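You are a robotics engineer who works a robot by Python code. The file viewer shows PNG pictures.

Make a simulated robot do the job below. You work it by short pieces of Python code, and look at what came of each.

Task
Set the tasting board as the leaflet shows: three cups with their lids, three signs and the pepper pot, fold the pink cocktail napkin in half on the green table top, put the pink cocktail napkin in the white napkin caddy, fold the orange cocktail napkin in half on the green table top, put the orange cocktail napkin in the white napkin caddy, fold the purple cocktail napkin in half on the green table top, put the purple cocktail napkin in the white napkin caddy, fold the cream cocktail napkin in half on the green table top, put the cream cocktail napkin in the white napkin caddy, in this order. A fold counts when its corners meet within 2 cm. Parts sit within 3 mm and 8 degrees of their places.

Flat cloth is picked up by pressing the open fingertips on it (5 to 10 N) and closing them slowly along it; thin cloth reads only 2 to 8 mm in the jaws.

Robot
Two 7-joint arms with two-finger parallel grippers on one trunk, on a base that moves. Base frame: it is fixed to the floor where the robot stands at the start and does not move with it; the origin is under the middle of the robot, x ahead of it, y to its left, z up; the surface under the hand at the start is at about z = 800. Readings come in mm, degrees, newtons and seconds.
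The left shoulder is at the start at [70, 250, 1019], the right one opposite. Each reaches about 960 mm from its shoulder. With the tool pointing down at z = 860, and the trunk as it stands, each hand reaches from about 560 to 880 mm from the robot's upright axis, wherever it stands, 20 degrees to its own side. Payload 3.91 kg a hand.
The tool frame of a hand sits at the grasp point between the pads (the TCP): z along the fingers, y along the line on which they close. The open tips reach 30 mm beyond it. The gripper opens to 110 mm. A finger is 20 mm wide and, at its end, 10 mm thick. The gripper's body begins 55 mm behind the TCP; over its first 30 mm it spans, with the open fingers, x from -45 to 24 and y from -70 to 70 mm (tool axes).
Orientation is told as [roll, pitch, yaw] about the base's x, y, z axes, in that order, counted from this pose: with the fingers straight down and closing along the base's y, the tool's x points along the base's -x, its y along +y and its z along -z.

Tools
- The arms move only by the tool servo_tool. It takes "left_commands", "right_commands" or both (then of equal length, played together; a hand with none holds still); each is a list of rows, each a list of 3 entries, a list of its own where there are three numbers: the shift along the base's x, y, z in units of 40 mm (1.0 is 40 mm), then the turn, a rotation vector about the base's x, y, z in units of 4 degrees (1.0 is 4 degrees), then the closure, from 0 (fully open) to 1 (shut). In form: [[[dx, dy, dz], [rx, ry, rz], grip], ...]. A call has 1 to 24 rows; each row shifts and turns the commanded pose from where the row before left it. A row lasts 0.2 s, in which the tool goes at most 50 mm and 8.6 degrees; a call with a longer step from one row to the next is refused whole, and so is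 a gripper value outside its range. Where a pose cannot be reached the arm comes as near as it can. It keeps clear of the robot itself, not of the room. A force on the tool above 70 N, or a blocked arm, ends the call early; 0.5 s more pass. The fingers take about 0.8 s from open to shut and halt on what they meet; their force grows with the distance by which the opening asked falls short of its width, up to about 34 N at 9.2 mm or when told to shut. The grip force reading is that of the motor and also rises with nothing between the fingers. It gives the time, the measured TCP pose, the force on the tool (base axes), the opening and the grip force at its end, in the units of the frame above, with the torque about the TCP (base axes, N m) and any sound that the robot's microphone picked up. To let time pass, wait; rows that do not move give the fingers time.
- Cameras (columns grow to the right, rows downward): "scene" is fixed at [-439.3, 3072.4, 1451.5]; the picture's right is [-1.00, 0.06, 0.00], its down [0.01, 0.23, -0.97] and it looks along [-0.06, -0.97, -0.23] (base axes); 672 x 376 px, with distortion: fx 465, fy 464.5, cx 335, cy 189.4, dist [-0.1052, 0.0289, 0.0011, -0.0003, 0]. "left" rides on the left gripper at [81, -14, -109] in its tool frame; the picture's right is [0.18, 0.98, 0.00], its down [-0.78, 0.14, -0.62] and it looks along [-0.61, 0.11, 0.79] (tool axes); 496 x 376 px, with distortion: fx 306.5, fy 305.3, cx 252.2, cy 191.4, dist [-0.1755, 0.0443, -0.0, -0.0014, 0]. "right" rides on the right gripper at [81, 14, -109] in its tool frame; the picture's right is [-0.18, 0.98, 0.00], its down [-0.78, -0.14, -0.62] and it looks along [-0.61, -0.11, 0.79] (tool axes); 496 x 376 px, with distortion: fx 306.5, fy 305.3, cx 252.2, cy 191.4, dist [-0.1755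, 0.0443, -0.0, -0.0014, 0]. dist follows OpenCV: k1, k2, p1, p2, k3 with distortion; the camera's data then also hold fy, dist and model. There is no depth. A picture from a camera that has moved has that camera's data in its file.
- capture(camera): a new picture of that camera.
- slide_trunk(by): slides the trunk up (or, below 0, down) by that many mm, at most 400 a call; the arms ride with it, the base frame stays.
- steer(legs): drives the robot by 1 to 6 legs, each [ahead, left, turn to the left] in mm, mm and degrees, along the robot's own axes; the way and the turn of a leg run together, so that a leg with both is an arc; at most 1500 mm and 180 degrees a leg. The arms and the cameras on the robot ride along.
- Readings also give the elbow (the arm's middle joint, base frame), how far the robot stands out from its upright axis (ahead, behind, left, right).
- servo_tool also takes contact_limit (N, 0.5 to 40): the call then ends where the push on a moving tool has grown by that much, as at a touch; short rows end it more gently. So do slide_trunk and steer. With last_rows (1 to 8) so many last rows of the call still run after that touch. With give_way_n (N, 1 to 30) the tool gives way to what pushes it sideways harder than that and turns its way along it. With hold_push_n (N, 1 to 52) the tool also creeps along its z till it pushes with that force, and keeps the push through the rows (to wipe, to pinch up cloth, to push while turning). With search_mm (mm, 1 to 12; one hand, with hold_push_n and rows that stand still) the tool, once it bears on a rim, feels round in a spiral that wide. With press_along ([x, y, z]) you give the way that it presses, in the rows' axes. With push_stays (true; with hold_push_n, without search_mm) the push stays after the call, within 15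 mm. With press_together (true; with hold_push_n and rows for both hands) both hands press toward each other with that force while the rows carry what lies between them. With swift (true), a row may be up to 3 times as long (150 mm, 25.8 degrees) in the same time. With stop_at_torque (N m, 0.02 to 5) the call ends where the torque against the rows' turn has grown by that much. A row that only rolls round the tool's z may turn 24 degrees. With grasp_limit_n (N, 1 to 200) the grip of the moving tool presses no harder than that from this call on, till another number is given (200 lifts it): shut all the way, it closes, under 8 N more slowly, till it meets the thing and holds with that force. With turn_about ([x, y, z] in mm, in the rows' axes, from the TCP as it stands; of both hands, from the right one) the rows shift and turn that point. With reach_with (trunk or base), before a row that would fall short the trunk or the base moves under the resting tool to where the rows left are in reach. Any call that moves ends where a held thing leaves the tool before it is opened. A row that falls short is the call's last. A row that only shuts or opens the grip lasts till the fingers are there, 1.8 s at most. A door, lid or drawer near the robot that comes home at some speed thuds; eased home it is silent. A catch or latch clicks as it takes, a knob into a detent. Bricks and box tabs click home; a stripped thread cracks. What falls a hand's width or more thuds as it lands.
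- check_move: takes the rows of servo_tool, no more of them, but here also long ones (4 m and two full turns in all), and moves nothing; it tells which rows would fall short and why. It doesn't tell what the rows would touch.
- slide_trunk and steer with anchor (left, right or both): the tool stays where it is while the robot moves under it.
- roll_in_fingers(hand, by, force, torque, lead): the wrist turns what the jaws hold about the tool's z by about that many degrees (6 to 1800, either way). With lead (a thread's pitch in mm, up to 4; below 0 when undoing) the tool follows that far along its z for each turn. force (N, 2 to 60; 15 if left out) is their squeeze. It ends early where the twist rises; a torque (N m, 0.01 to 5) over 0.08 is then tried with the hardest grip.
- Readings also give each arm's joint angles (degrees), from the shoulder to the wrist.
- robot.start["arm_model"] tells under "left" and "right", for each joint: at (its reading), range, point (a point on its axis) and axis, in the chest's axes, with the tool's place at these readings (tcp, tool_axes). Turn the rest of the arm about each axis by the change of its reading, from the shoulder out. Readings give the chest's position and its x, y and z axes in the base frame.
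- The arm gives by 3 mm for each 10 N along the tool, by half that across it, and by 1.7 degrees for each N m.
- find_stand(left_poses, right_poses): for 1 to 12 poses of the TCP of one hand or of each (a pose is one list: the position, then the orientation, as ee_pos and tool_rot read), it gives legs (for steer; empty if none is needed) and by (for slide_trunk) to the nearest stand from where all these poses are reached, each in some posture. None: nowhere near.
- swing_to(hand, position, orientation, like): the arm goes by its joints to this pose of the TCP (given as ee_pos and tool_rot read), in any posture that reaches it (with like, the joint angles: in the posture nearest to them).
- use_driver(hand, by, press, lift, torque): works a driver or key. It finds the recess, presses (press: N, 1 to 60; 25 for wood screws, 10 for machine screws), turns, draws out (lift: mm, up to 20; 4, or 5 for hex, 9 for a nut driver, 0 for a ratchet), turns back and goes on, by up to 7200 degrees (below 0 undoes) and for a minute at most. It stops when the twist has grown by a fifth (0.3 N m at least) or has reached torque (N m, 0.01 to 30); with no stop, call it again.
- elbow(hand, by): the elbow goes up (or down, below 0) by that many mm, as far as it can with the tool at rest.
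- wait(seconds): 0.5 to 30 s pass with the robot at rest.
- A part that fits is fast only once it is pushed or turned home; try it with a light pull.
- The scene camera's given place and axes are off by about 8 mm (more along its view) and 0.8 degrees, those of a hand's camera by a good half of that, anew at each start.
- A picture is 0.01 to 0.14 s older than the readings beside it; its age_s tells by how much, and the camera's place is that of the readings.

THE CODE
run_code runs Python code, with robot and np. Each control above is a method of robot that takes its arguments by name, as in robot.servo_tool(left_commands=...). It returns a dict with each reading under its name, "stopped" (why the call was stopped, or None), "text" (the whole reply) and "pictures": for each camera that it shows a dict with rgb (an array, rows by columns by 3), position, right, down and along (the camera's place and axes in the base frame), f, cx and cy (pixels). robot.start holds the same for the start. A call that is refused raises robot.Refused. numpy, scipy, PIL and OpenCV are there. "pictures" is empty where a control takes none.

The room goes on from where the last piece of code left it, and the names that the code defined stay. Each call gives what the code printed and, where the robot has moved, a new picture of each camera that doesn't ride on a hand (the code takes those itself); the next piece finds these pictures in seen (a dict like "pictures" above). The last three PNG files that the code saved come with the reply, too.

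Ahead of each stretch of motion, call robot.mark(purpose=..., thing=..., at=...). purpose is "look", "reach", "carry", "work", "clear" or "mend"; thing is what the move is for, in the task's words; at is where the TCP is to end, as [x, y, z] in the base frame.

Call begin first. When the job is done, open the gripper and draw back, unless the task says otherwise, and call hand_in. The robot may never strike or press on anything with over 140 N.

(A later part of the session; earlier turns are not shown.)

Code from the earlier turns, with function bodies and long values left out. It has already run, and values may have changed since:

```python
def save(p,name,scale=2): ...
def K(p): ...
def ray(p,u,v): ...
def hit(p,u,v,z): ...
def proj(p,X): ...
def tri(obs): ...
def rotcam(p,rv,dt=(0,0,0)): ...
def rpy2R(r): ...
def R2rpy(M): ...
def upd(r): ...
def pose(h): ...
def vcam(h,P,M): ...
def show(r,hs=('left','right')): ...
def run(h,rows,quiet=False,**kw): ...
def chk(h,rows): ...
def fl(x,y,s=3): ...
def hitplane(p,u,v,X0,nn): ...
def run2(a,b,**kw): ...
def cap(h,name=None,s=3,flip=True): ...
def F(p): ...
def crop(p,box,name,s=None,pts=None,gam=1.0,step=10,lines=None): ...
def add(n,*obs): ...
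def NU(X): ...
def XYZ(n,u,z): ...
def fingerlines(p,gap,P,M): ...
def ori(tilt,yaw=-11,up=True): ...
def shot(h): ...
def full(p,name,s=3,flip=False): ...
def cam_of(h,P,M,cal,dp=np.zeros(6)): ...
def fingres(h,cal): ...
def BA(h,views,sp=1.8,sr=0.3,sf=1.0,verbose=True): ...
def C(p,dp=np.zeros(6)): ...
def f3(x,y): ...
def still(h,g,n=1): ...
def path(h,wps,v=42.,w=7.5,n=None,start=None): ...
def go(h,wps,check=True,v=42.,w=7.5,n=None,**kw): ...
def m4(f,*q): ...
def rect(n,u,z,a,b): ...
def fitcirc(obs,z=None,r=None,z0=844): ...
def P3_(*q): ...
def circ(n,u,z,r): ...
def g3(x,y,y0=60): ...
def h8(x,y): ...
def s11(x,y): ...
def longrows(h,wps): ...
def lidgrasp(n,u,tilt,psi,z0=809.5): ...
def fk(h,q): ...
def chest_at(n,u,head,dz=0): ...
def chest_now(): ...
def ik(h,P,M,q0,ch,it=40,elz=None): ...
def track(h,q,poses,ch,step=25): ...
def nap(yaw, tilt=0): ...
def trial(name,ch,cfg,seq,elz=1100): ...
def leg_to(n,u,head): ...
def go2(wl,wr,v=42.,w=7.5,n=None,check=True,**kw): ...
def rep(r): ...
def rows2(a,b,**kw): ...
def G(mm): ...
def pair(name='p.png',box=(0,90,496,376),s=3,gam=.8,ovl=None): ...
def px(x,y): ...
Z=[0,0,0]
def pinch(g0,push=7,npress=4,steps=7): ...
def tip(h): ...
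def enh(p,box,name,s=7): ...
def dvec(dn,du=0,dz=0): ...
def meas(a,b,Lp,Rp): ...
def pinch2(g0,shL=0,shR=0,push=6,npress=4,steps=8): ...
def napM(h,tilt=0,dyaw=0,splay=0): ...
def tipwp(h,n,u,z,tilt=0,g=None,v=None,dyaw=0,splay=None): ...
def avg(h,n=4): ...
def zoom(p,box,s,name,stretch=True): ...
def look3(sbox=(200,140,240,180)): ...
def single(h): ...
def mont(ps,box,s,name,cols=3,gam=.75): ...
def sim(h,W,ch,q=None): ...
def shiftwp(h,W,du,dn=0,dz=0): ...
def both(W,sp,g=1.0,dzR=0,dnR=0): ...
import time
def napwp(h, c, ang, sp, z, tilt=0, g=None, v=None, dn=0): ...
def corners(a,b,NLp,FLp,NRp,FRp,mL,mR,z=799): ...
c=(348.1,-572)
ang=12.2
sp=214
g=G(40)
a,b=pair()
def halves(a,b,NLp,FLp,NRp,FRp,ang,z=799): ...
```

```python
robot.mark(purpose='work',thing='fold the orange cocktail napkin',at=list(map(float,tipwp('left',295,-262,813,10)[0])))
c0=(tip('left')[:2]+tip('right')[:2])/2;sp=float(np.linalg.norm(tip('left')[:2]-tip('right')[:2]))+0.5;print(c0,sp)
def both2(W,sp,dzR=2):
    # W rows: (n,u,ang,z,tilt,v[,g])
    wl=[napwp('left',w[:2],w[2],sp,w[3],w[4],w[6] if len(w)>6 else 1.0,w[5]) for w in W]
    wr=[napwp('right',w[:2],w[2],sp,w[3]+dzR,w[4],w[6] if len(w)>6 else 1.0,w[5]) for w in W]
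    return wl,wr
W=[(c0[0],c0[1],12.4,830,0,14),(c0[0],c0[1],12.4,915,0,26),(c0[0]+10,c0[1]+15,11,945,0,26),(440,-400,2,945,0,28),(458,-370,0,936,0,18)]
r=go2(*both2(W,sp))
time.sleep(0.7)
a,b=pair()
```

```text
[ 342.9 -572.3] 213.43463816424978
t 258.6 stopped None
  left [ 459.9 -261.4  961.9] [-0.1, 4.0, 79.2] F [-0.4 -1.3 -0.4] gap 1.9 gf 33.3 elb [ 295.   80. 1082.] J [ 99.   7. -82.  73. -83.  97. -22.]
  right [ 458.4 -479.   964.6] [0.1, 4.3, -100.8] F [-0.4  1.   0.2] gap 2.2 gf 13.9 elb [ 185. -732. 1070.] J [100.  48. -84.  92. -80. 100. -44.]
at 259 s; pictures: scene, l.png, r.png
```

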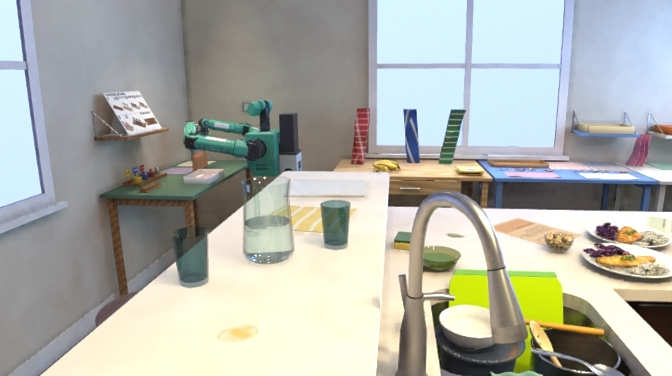

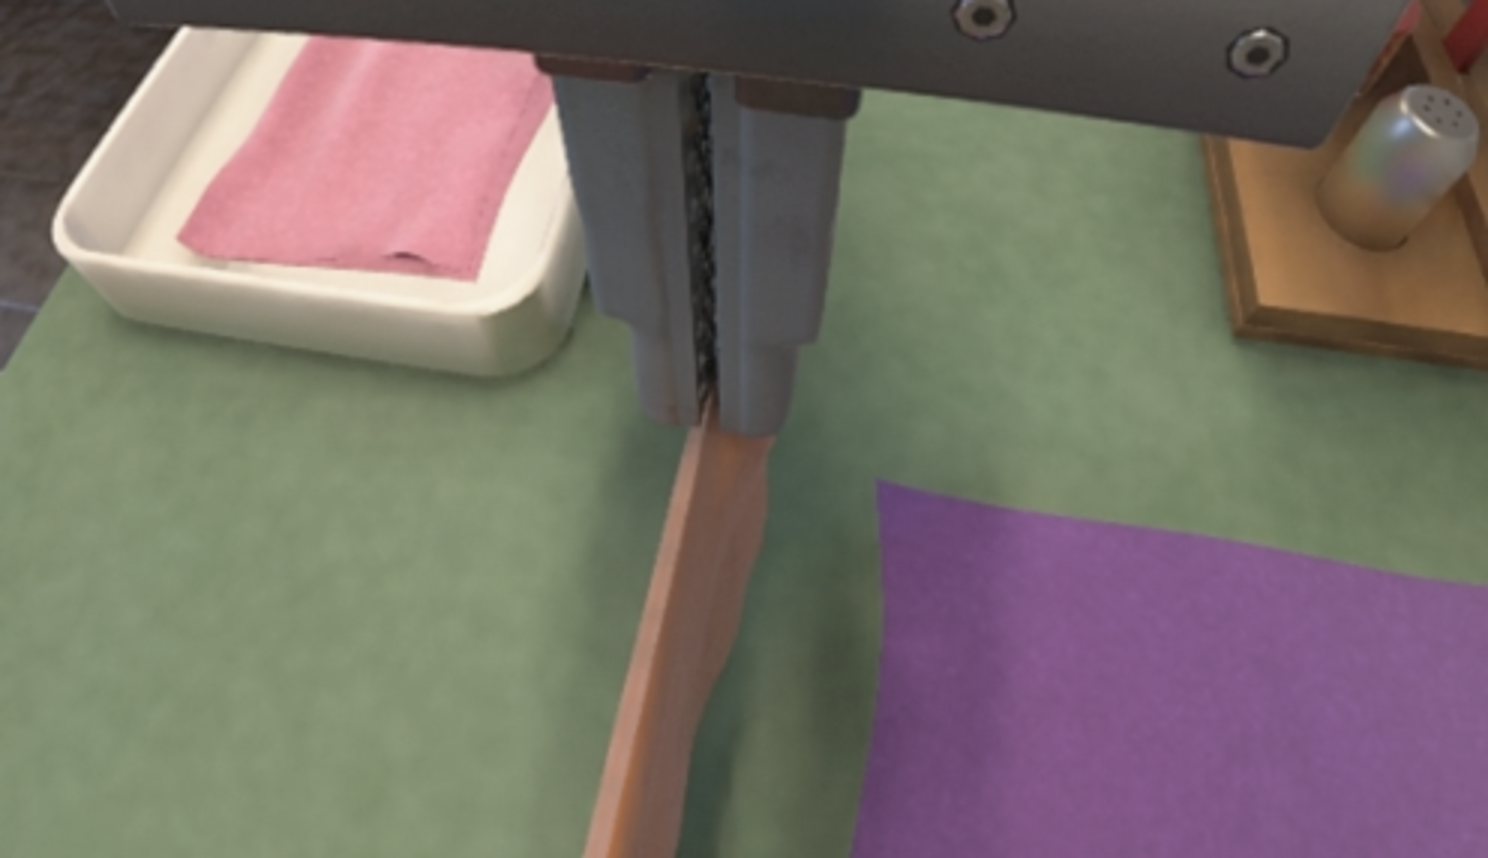

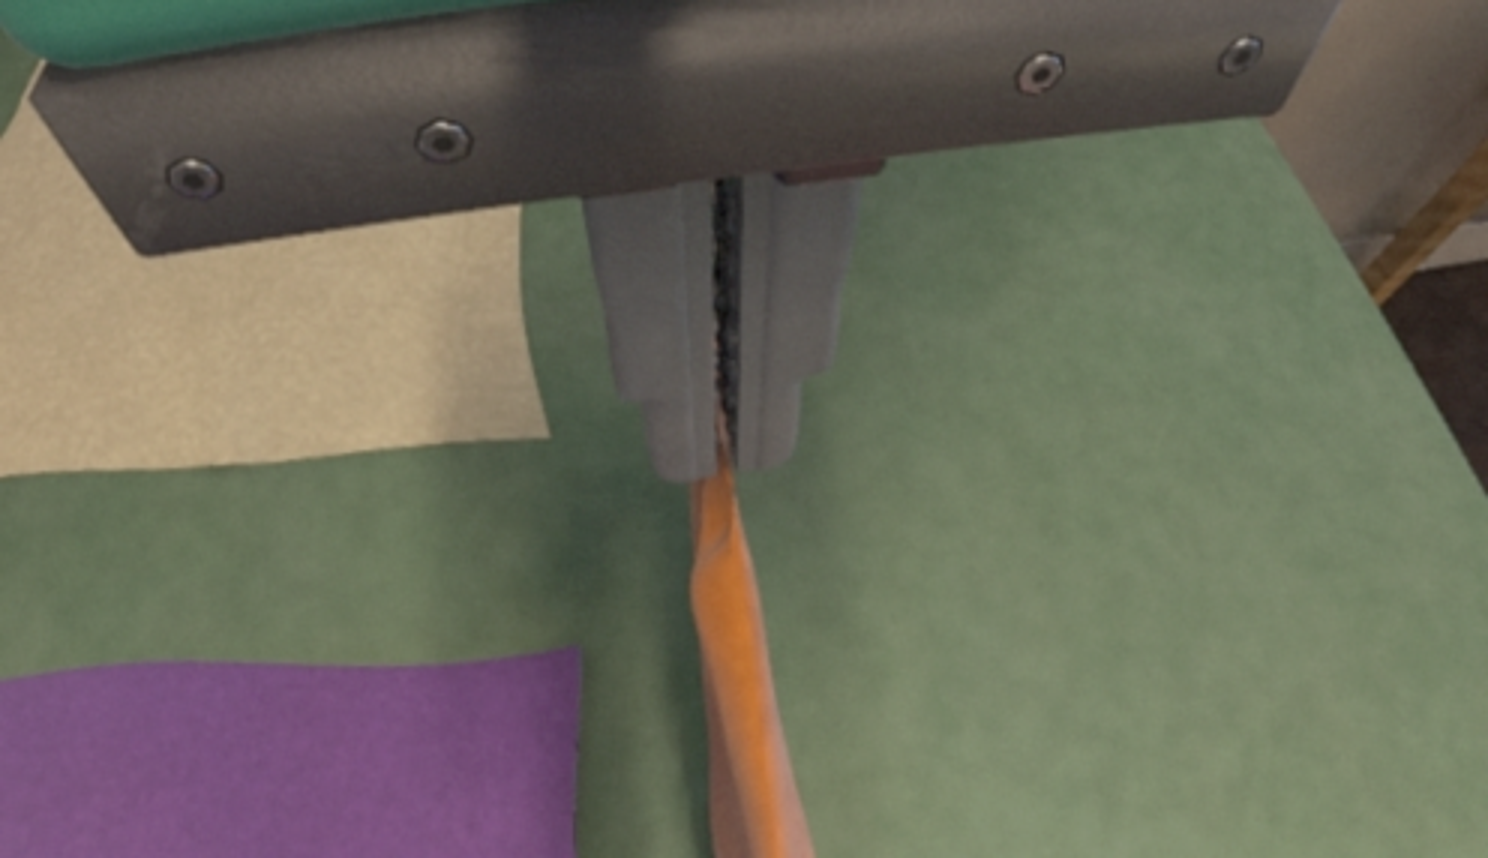

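```python
W=[(447,-370,0,920,0,10),(385,-370,0,893,3,16),(335,-370,0,853,7,22),(298,-370,0,813,10,20)]
r=go2(*both2(W,sp))
a,b=pair()
print(tip('left'),tip('right'))
```

```text
t 262.5 stopped None
  left [ 293.3 -260.8  843.4] [-10.0, 3.8, 78.0] F [-0.1 -1.9 -0.3] gap 1.9 gf 33.5 elb [ 294.  122. 1032.] J [ 92.  13. -90. 112. -99.  88.   8.]
  right [ 293.1 -479.   844.4] [9.9, 4.0, -100.4] F [-0.2  1.7  0.5] gap 2.2 gf 14.5 elb [  75. -814. 1020.] J [ 90.  68. -88. 131. -95.  84. -26.]
[ 298.4 -262.9  813.9] [ 298.2 -476.9  814.9]
at 262 s; pictures: scene, l.png, r.png
```

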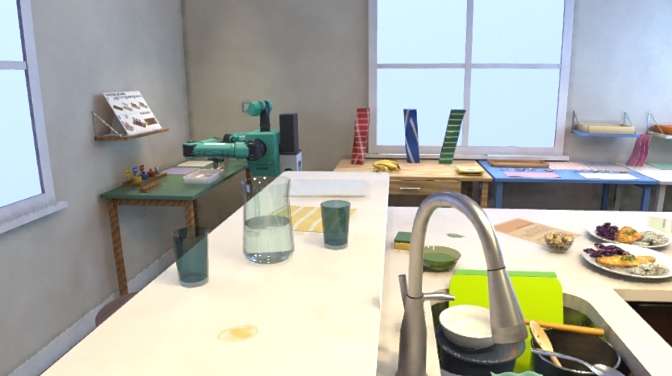

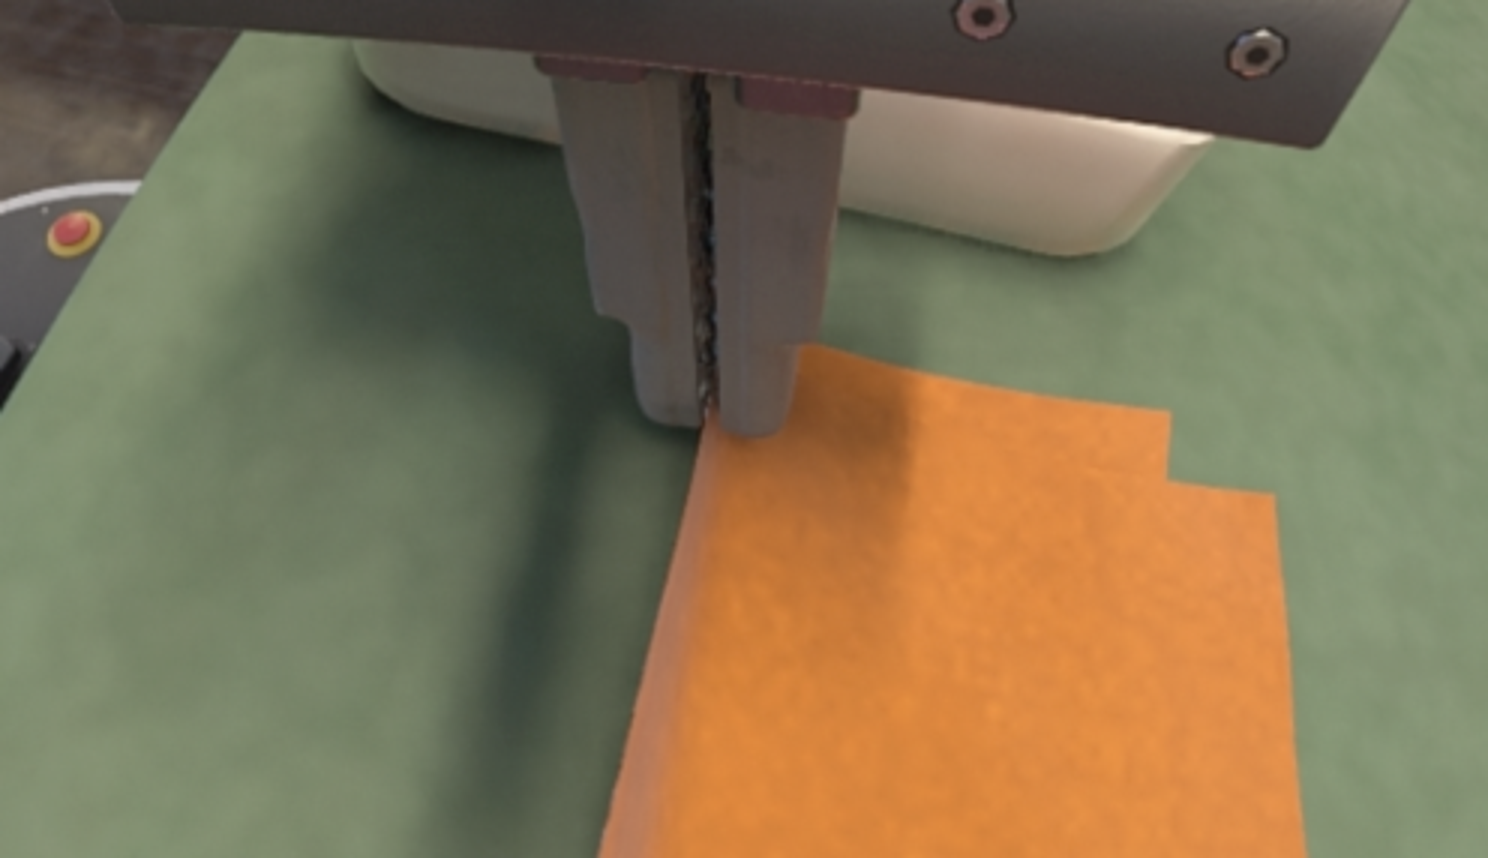

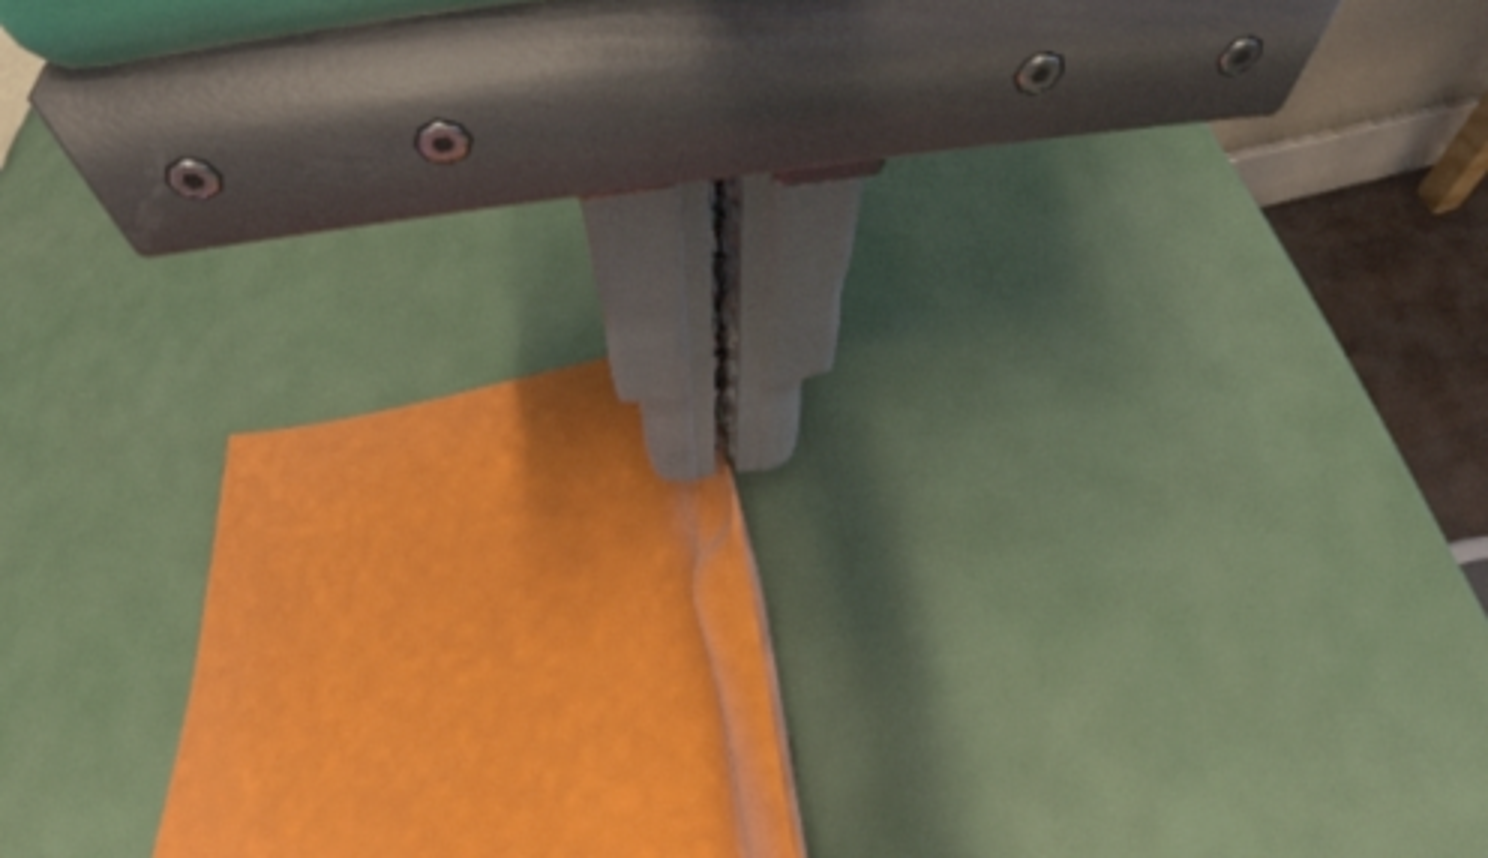

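```python
meas(a,b,[('low corner',(1171,411),799),('notch',(1167,481),800),('top corner',(1275,494),800),('top edge2',(1306,850),800)],[('top corner',(230,435),800),('edge1',(197,660),800),('edge2',(155,850),800)])
enh(a,(280,190,450,330),'l.png',s=7);enh(b,(40,195,230,376),'r.png',s=6)
```

```text
L low corner [ 392.9 -239.9  799. ]
L notch [ 389.9 -256.7  800. ]
L top corner [ 415.6 -254.7  800. ]
L top edge2 [ 414.5 -322.3  800. ]
R top corner [ 407.6 -506.4  800. ]
R edge1 [ 410.9 -456.9  800. ]
R edge2 [ 417.7 -422.1  800. ]
l.png origin 280 190 scale 7
r.png origin 40 195 scale 6
at 262 s; pictures: l.png, r.png
```

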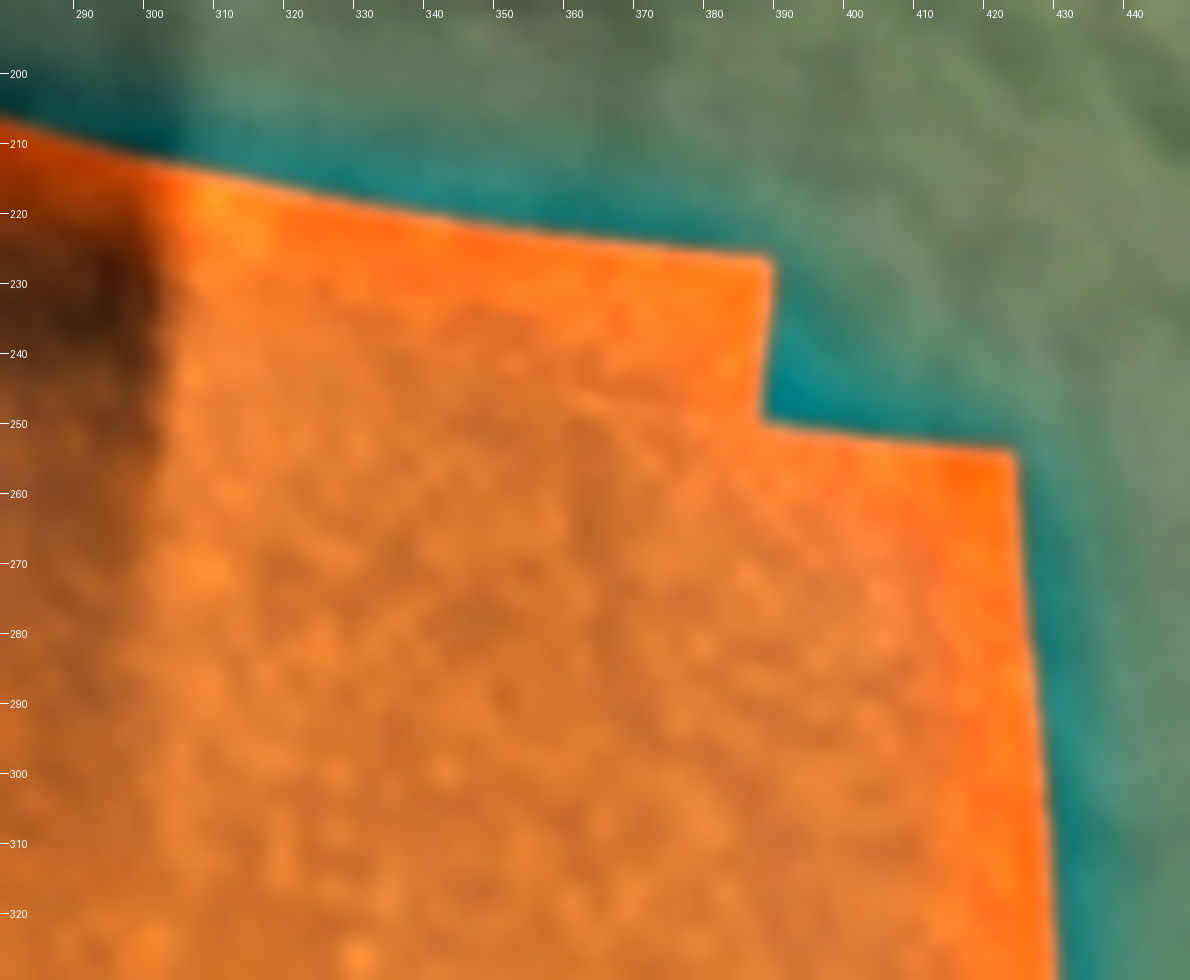

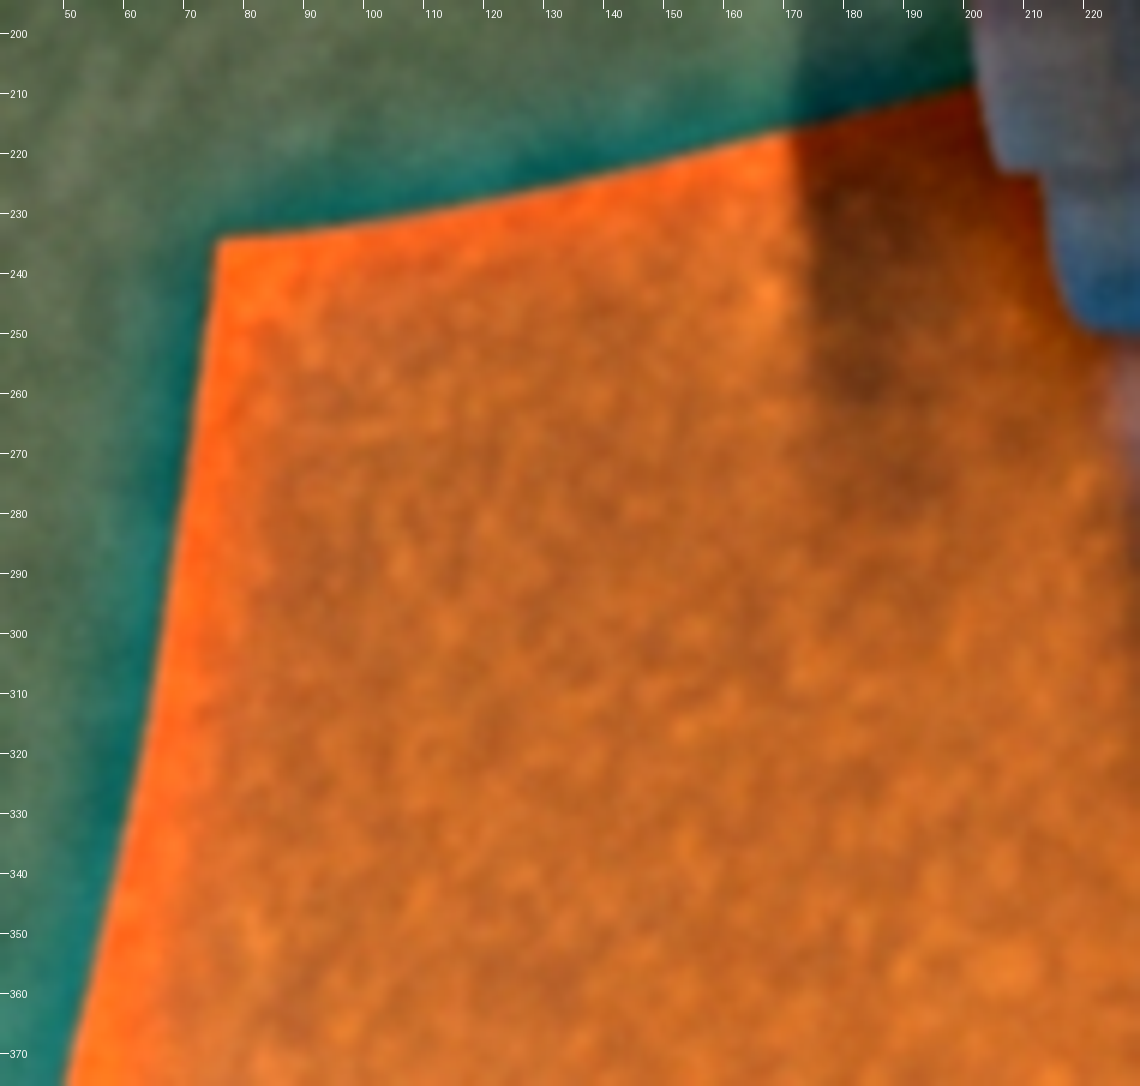

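```python
robot.mark(purpose='work',thing='fold the orange cocktail napkin',at=list(map(float,tipwp('left',345,-264,801,0)[0])))
W=[(298,-370,0,817,10,4,G(20)),(306,-370,0,838,6,18,G(30)),(360,-373,0,835,0,22,G(30))]
r=go2(*both2(W,sp+2))
a,b=pair()
```

```text
t 264.9 stopped None
  left [ 359.6 -263.2  864.3] [0.0, 4.2, 79.1] F [-0.4  0.  -0.7] gap 29.6 gf 0.1 elb [ 296.  117. 1029.] J [ 90.  12. -86.  96. -89.  90.  -6.]
  right [ 360.7 -483.4  867.1] [0.0, 3.6, -101.0] F [-0.2  0.2  0.1] gap 29.6 gf 0.0 elb [ 127. -784. 1036.] J [ 93.  60. -88. 114. -85.  90. -35.]
at 265 s; pictures: scene, l.png, r.png
```

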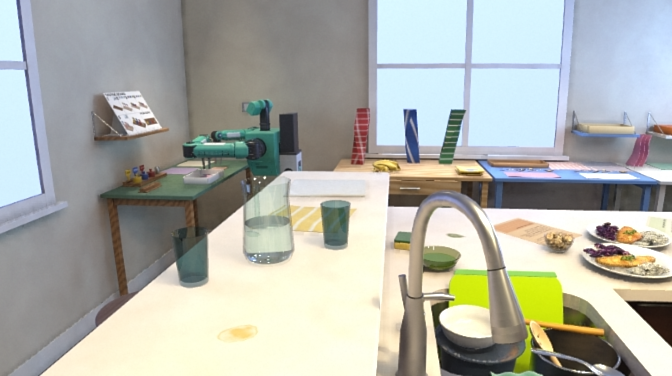

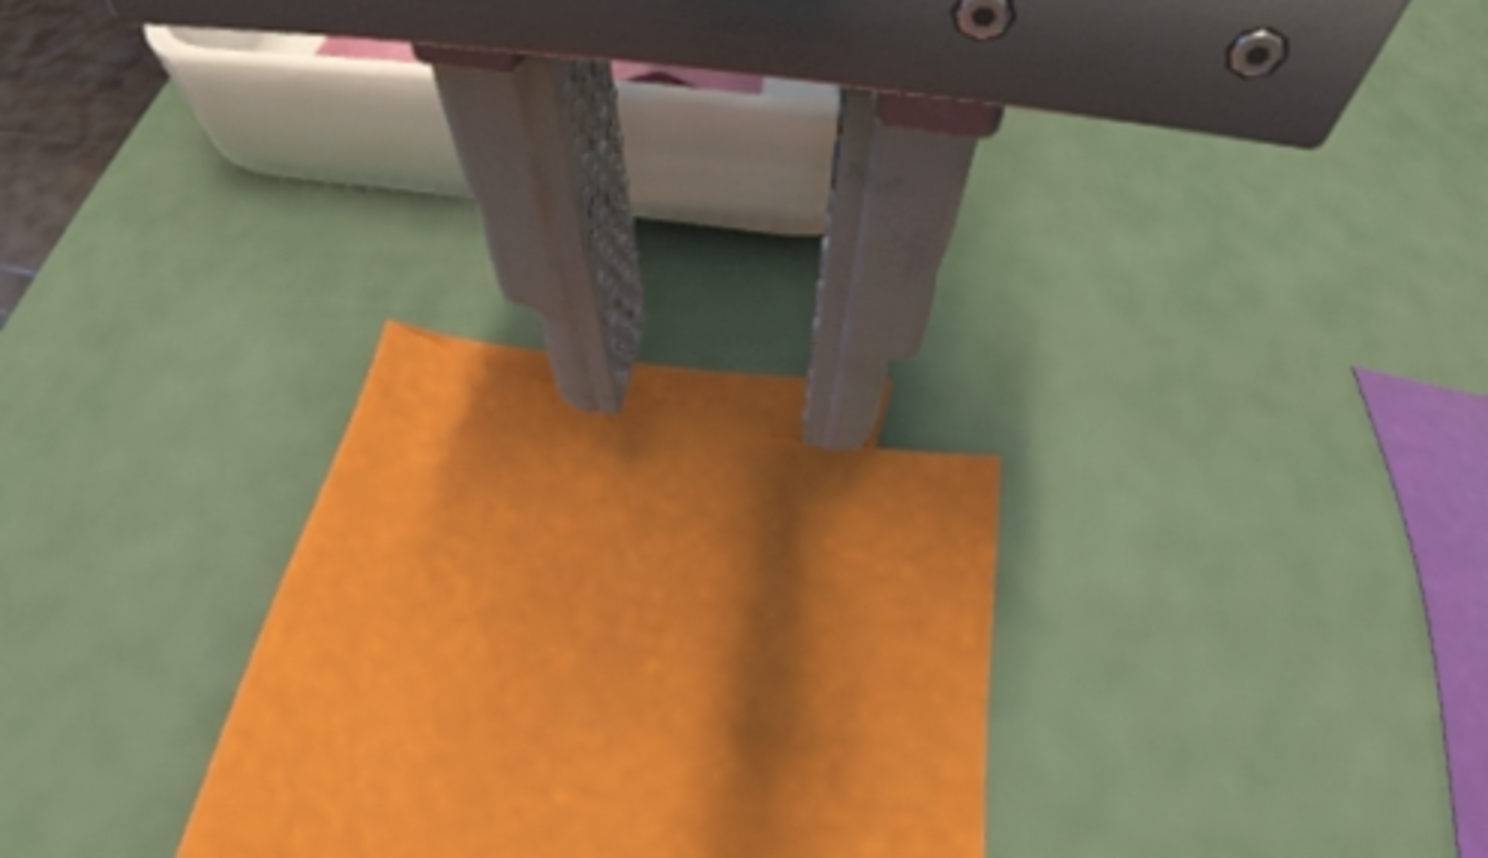

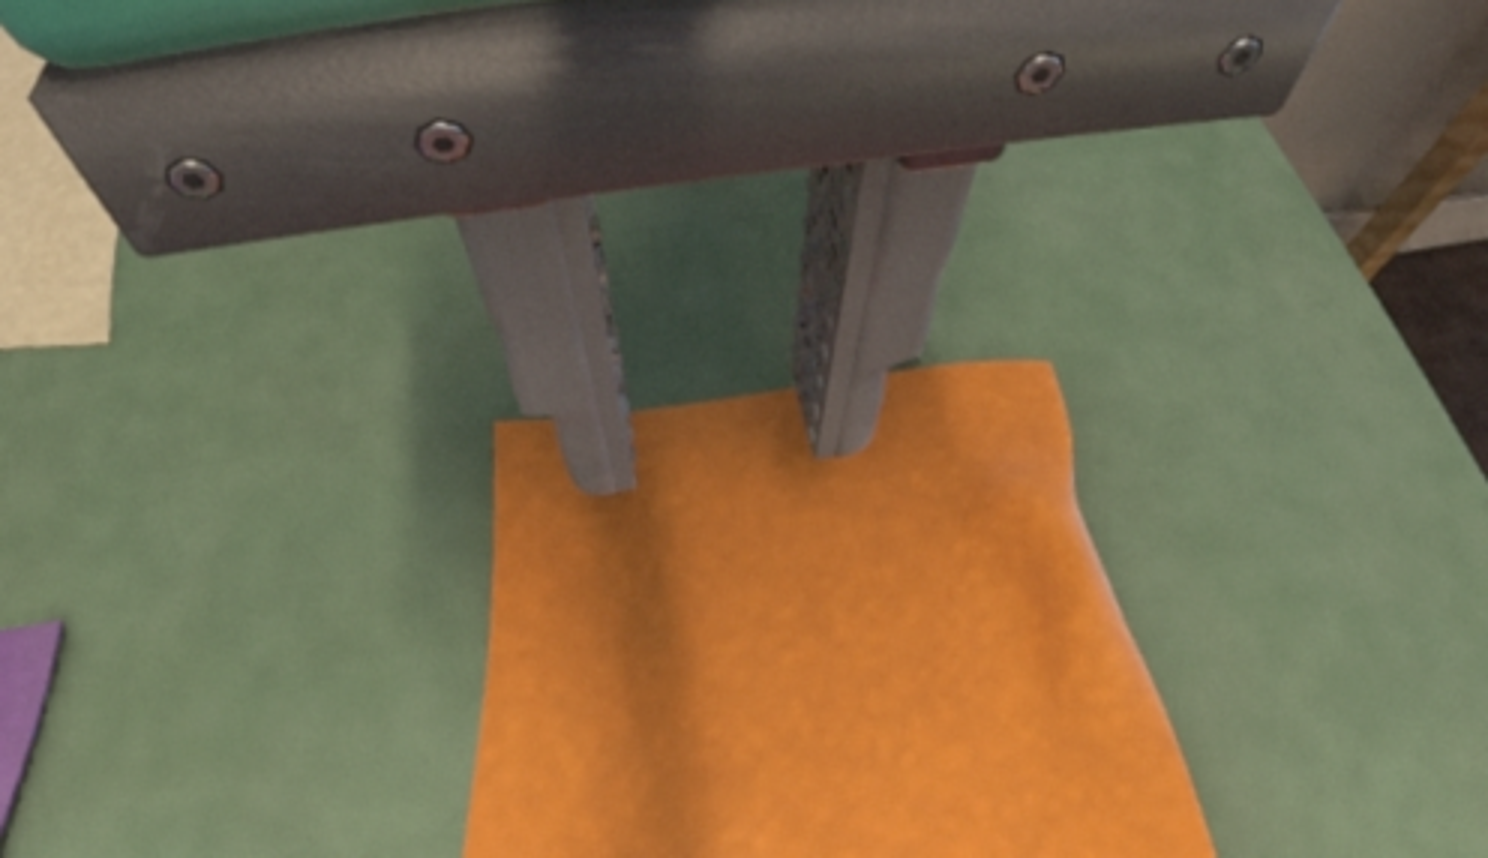

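```python
meas(a,b,[('low corner',(892,381),799),('top corner',(1000,458),800),('top edge2',(986,850),800),('crease corner',(388,320),805),('crease1',(320,490),804),('crease2',(180,850),803)],
 [('top corner',(496,422),800),('edge2',(464,850),800),('crease corner',(1050,362),804),('crease1',(1075,495),804),('crease2',(1150,680),804),('crease3',(1214,850),804)])
```

```text
L low corner [ 391.3 -241.5  799. ]
L top corner [ 414.5 -256.3  800. ]
L top edge2 [ 415.6 -329.6  800. ]
L crease corner [ 281.1 -248.4  805. ]
L crease1 [ 281.1 -288.7  804. ]
L crease2 [ 279.7 -358.3  803. ]
R top corner [ 405.9 -507.4  800. ]
R edge2 [ 417.2 -421.4  800. ]
R crease corner [ 280.5 -498.9  804. ]
R crease1 [ 286.6 -467.1  804. ]
R crease2 [ 285.2 -427.2  804. ]
R crease3 [ 284.4 -395.   804. ]
at 265 s; pictures: none, as the robot has not moved
```

```python
g=G(30)
r=go2([tipwp('left',358,-273,815,0,g,16),tipwp('left',358,-274,804,0,g,9)],[tipwp('right',358,-487,817,0,g,16),tipwp('right',358,-488,806,0,g,9)])
def slide2(dL,dR,rot,g,push=4,n=4,npress=5):
    rv=[0,0,rot/4/n]
    L=[[Z,Z,g]]*npress+[[dvec(dL[0]/n,dL[1]/n),rv,g]]*n+[[Z,Z,g]];R=[[Z,Z,g]]*npress+[[dvec(dR[0]/n,dR[1]/n),rv,g]]*n+[[Z,Z,g]]
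    return rows2(L,R,hold_push_n=push)
r=slide2((-20,6.5),(-1.5,6.5),4.8,g)
a,b=pair()
print(tip('left'),tip('right'))
```

```text
t 266.4 stopped None
  left [ 358.1 -271.6  834.4] [0.0, 4.2, 79.2] F [-0.5 -0.2 -0.4] gap 29.6 gf 0.0 elb [ 296.  109. 1013.] J [ 88.  11. -88.  96. -91.  88.  -6.]
  right [ 358.4 -489.4  835.4] [-0.2, 4.1, -101.0] F [-0.1  0.2  0.3] gap 29.6 gf 0.0 elb [ 121. -789. 1023.] J [ 90.  61. -89. 114. -88.  87. -36.]
t 268.8 stopped None
  left [ 338.6 -265.9  830.7] [-0.1, 4.0, 83.7] F [ 0.7 -0.9  3.3] gap 29.2 gf 0.1 elb [ 295.  117. 1011.] J [ 88.  12. -88. 100. -92.  88.   2.]
  right [ 356.7 -482.9  833.5] [0.2, 4.2, -96.2] F [ 0.4 -0.4  4.7] gap 29.6 gf 0.1 elb [ 124. -786. 1022.] J [ 89.  60. -89. 114. -88.  87. -40.]
[ 338.8 -268.   800.8] [ 356.6 -480.7  803.6]
at 269 s; pictures: scene, l.png, r.png
```

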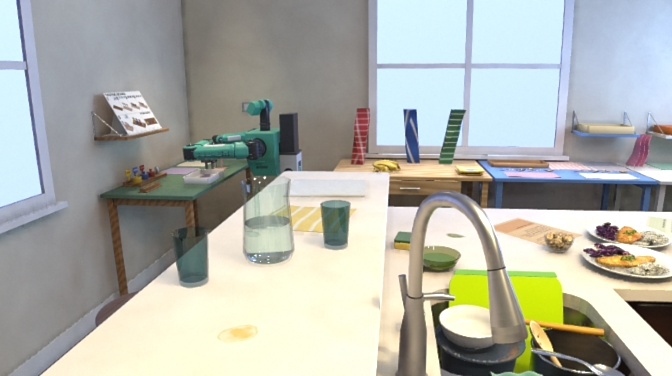

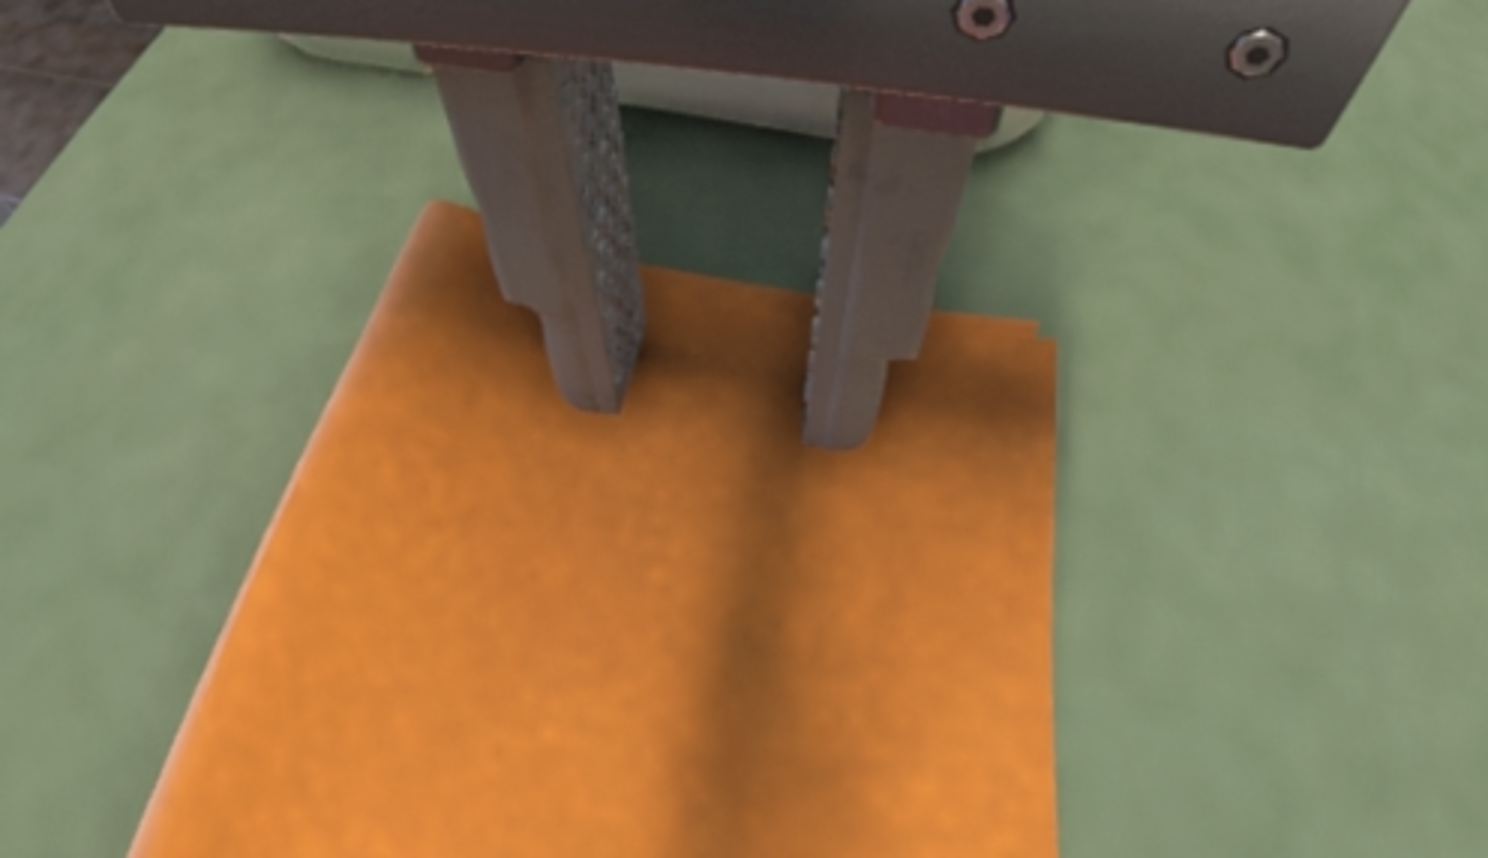

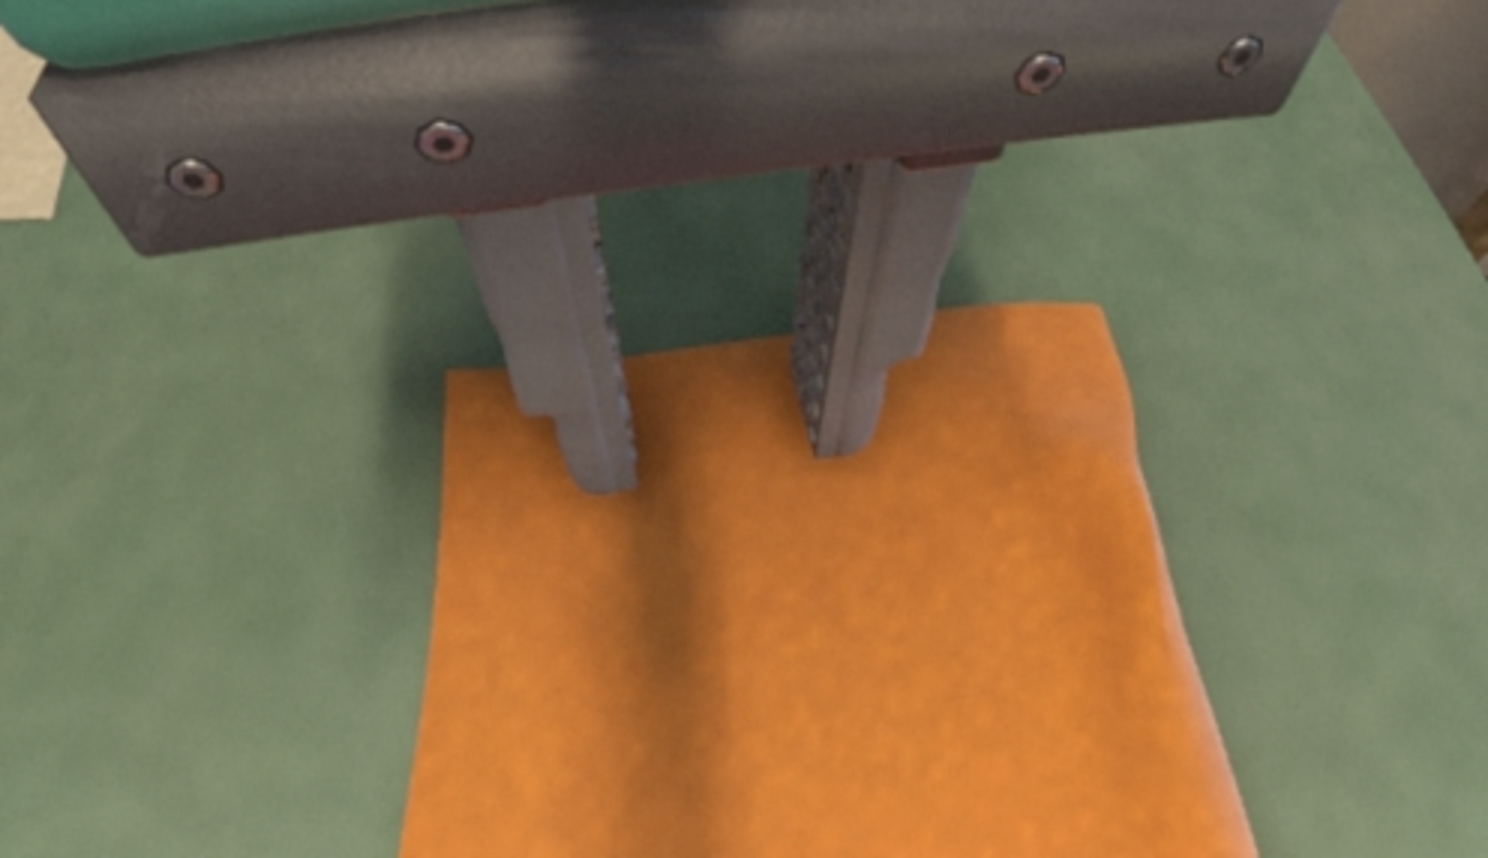

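```python
robot.mark(purpose='clear',thing='orange cocktail napkin',at=list(map(float,tipwp('left',296,-264,852,0)[0])))
g=G(30)
r=go2([tipwp('left',338.8,-268,825,0,g,20,dyaw=4.5),tipwp('left',294,-264,853,0,g,25,dyaw=3)],[tipwp('right',356.6,-481,827,0,g,20,dyaw=4.5),tipwp('right',304,-479,855,0,g,25,dyaw=3)])
upd(robot.wait(seconds=1.0))
a,b=pair()
```

```text
t 270.1 stopped None
  left [ 293.6 -261.8  881.2] [0.0, 3.9, 82.0] F [-0.6  0.2 -0.8] gap 29.6 gf 0.0 elb [ 294.  121. 1038.] J [ 92.  13. -84. 107. -87.  91.   7.]
  right [ 303.5 -481.1  883.8] [0.3, 4.0, -97.7] F [-0.   0.2  0.5] gap 29.6 gf 0.0 elb [  98. -801. 1036.] J [ 93.  64. -85. 124. -83.  92. -33.]
at 271 s; pictures: scene, l.png, r.png
```

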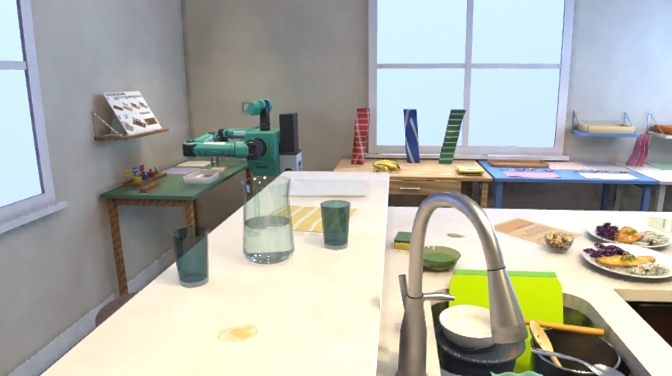

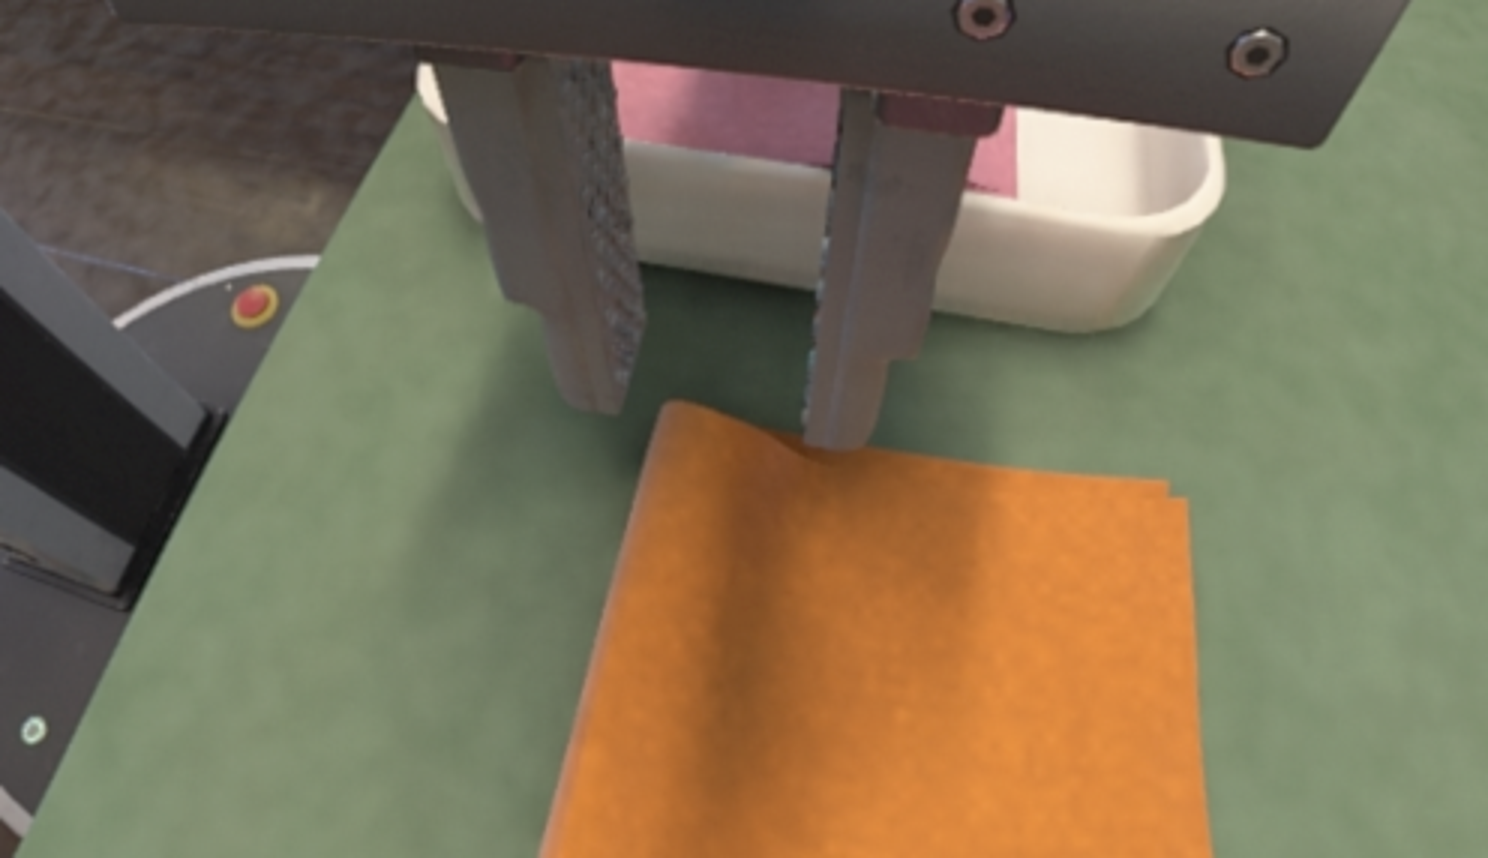

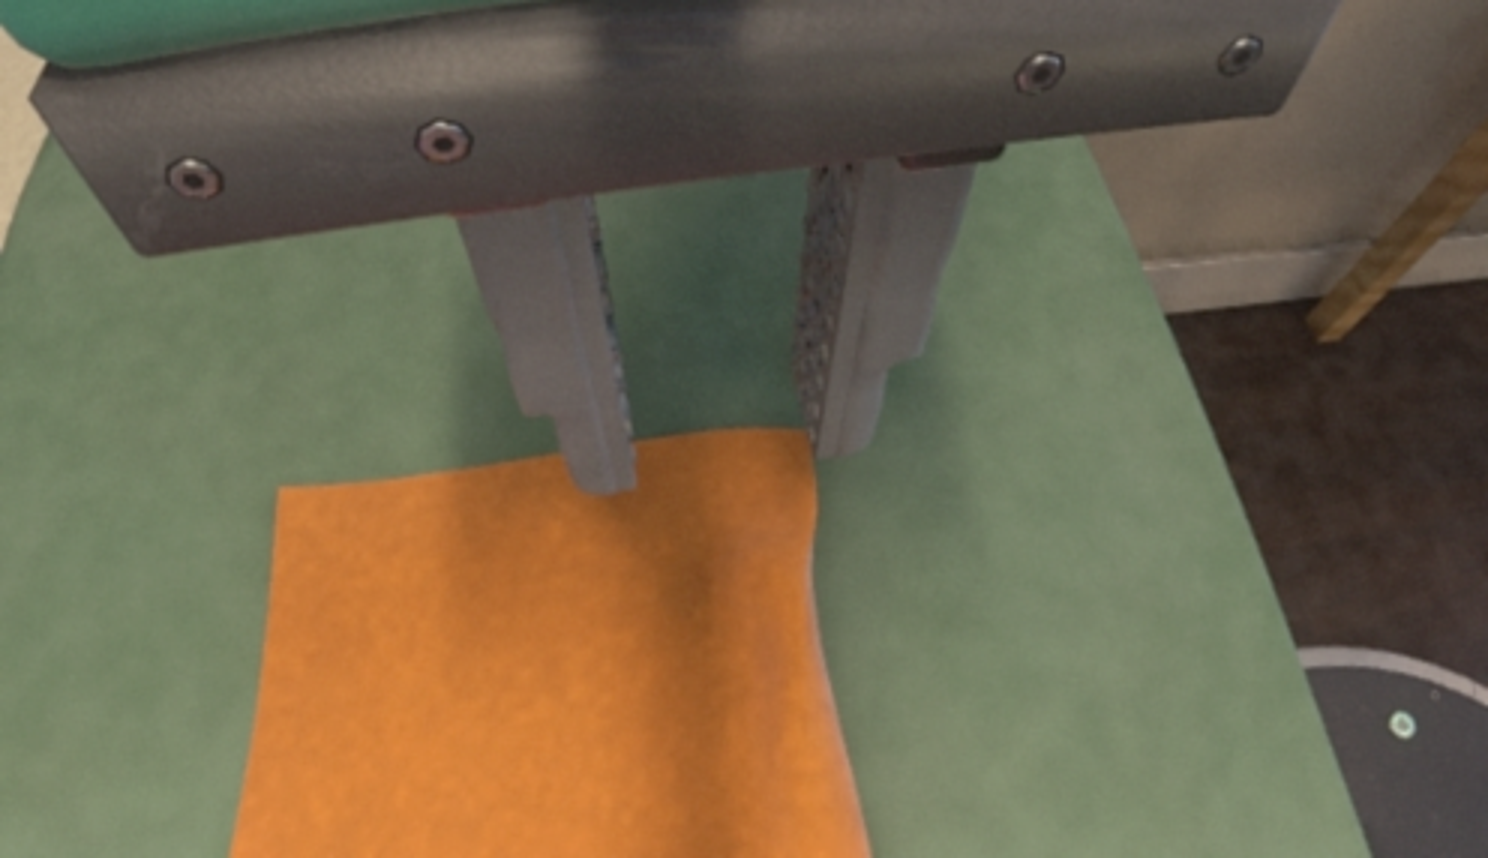

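```python
meas(a,b,[('low corner',(1168,482),799),('top corner',(1187,499),800),('crease corner',(668,403),810),('crease1',(635,500),806),('crease2',(540,850),805)],
 [('top corner',(279,489),800),('edge2',(230,850),800),('crease corner',(808,432),804),('crease1',(816,510),804),('crease1b',(812,590),804),('crease2',(835,710),804),('crease3',(872,850),804)])
enh(b,(60,220,310,376),'r.png',s=5)
```

```text
L low corner [ 390.4 -241.8  799. ]
L top corner [ 394.3 -245.6  800. ]
L crease corner [ 278.1 -250.8  810. ]
L crease1 [ 276.4 -272.5  806. ]
L crease2 [ 277.6 -341.9  805. ]
R top corner [ 407.  -497.3  800. ]
R edge2 [ 410. -418.  800.]
R crease corner [ 280.4 -497.6  804. ]
R crease1 [ 281.7 -478.5  804. ]
R crease1b [ 285.5 -460.6  804. ]
R crease2 [ 284.9 -435.3  804. ]
R crease3 [ 282.2 -407.9  804. ]
r.png origin 60 220 scale 5
at 271 s; pictures: r.png
```

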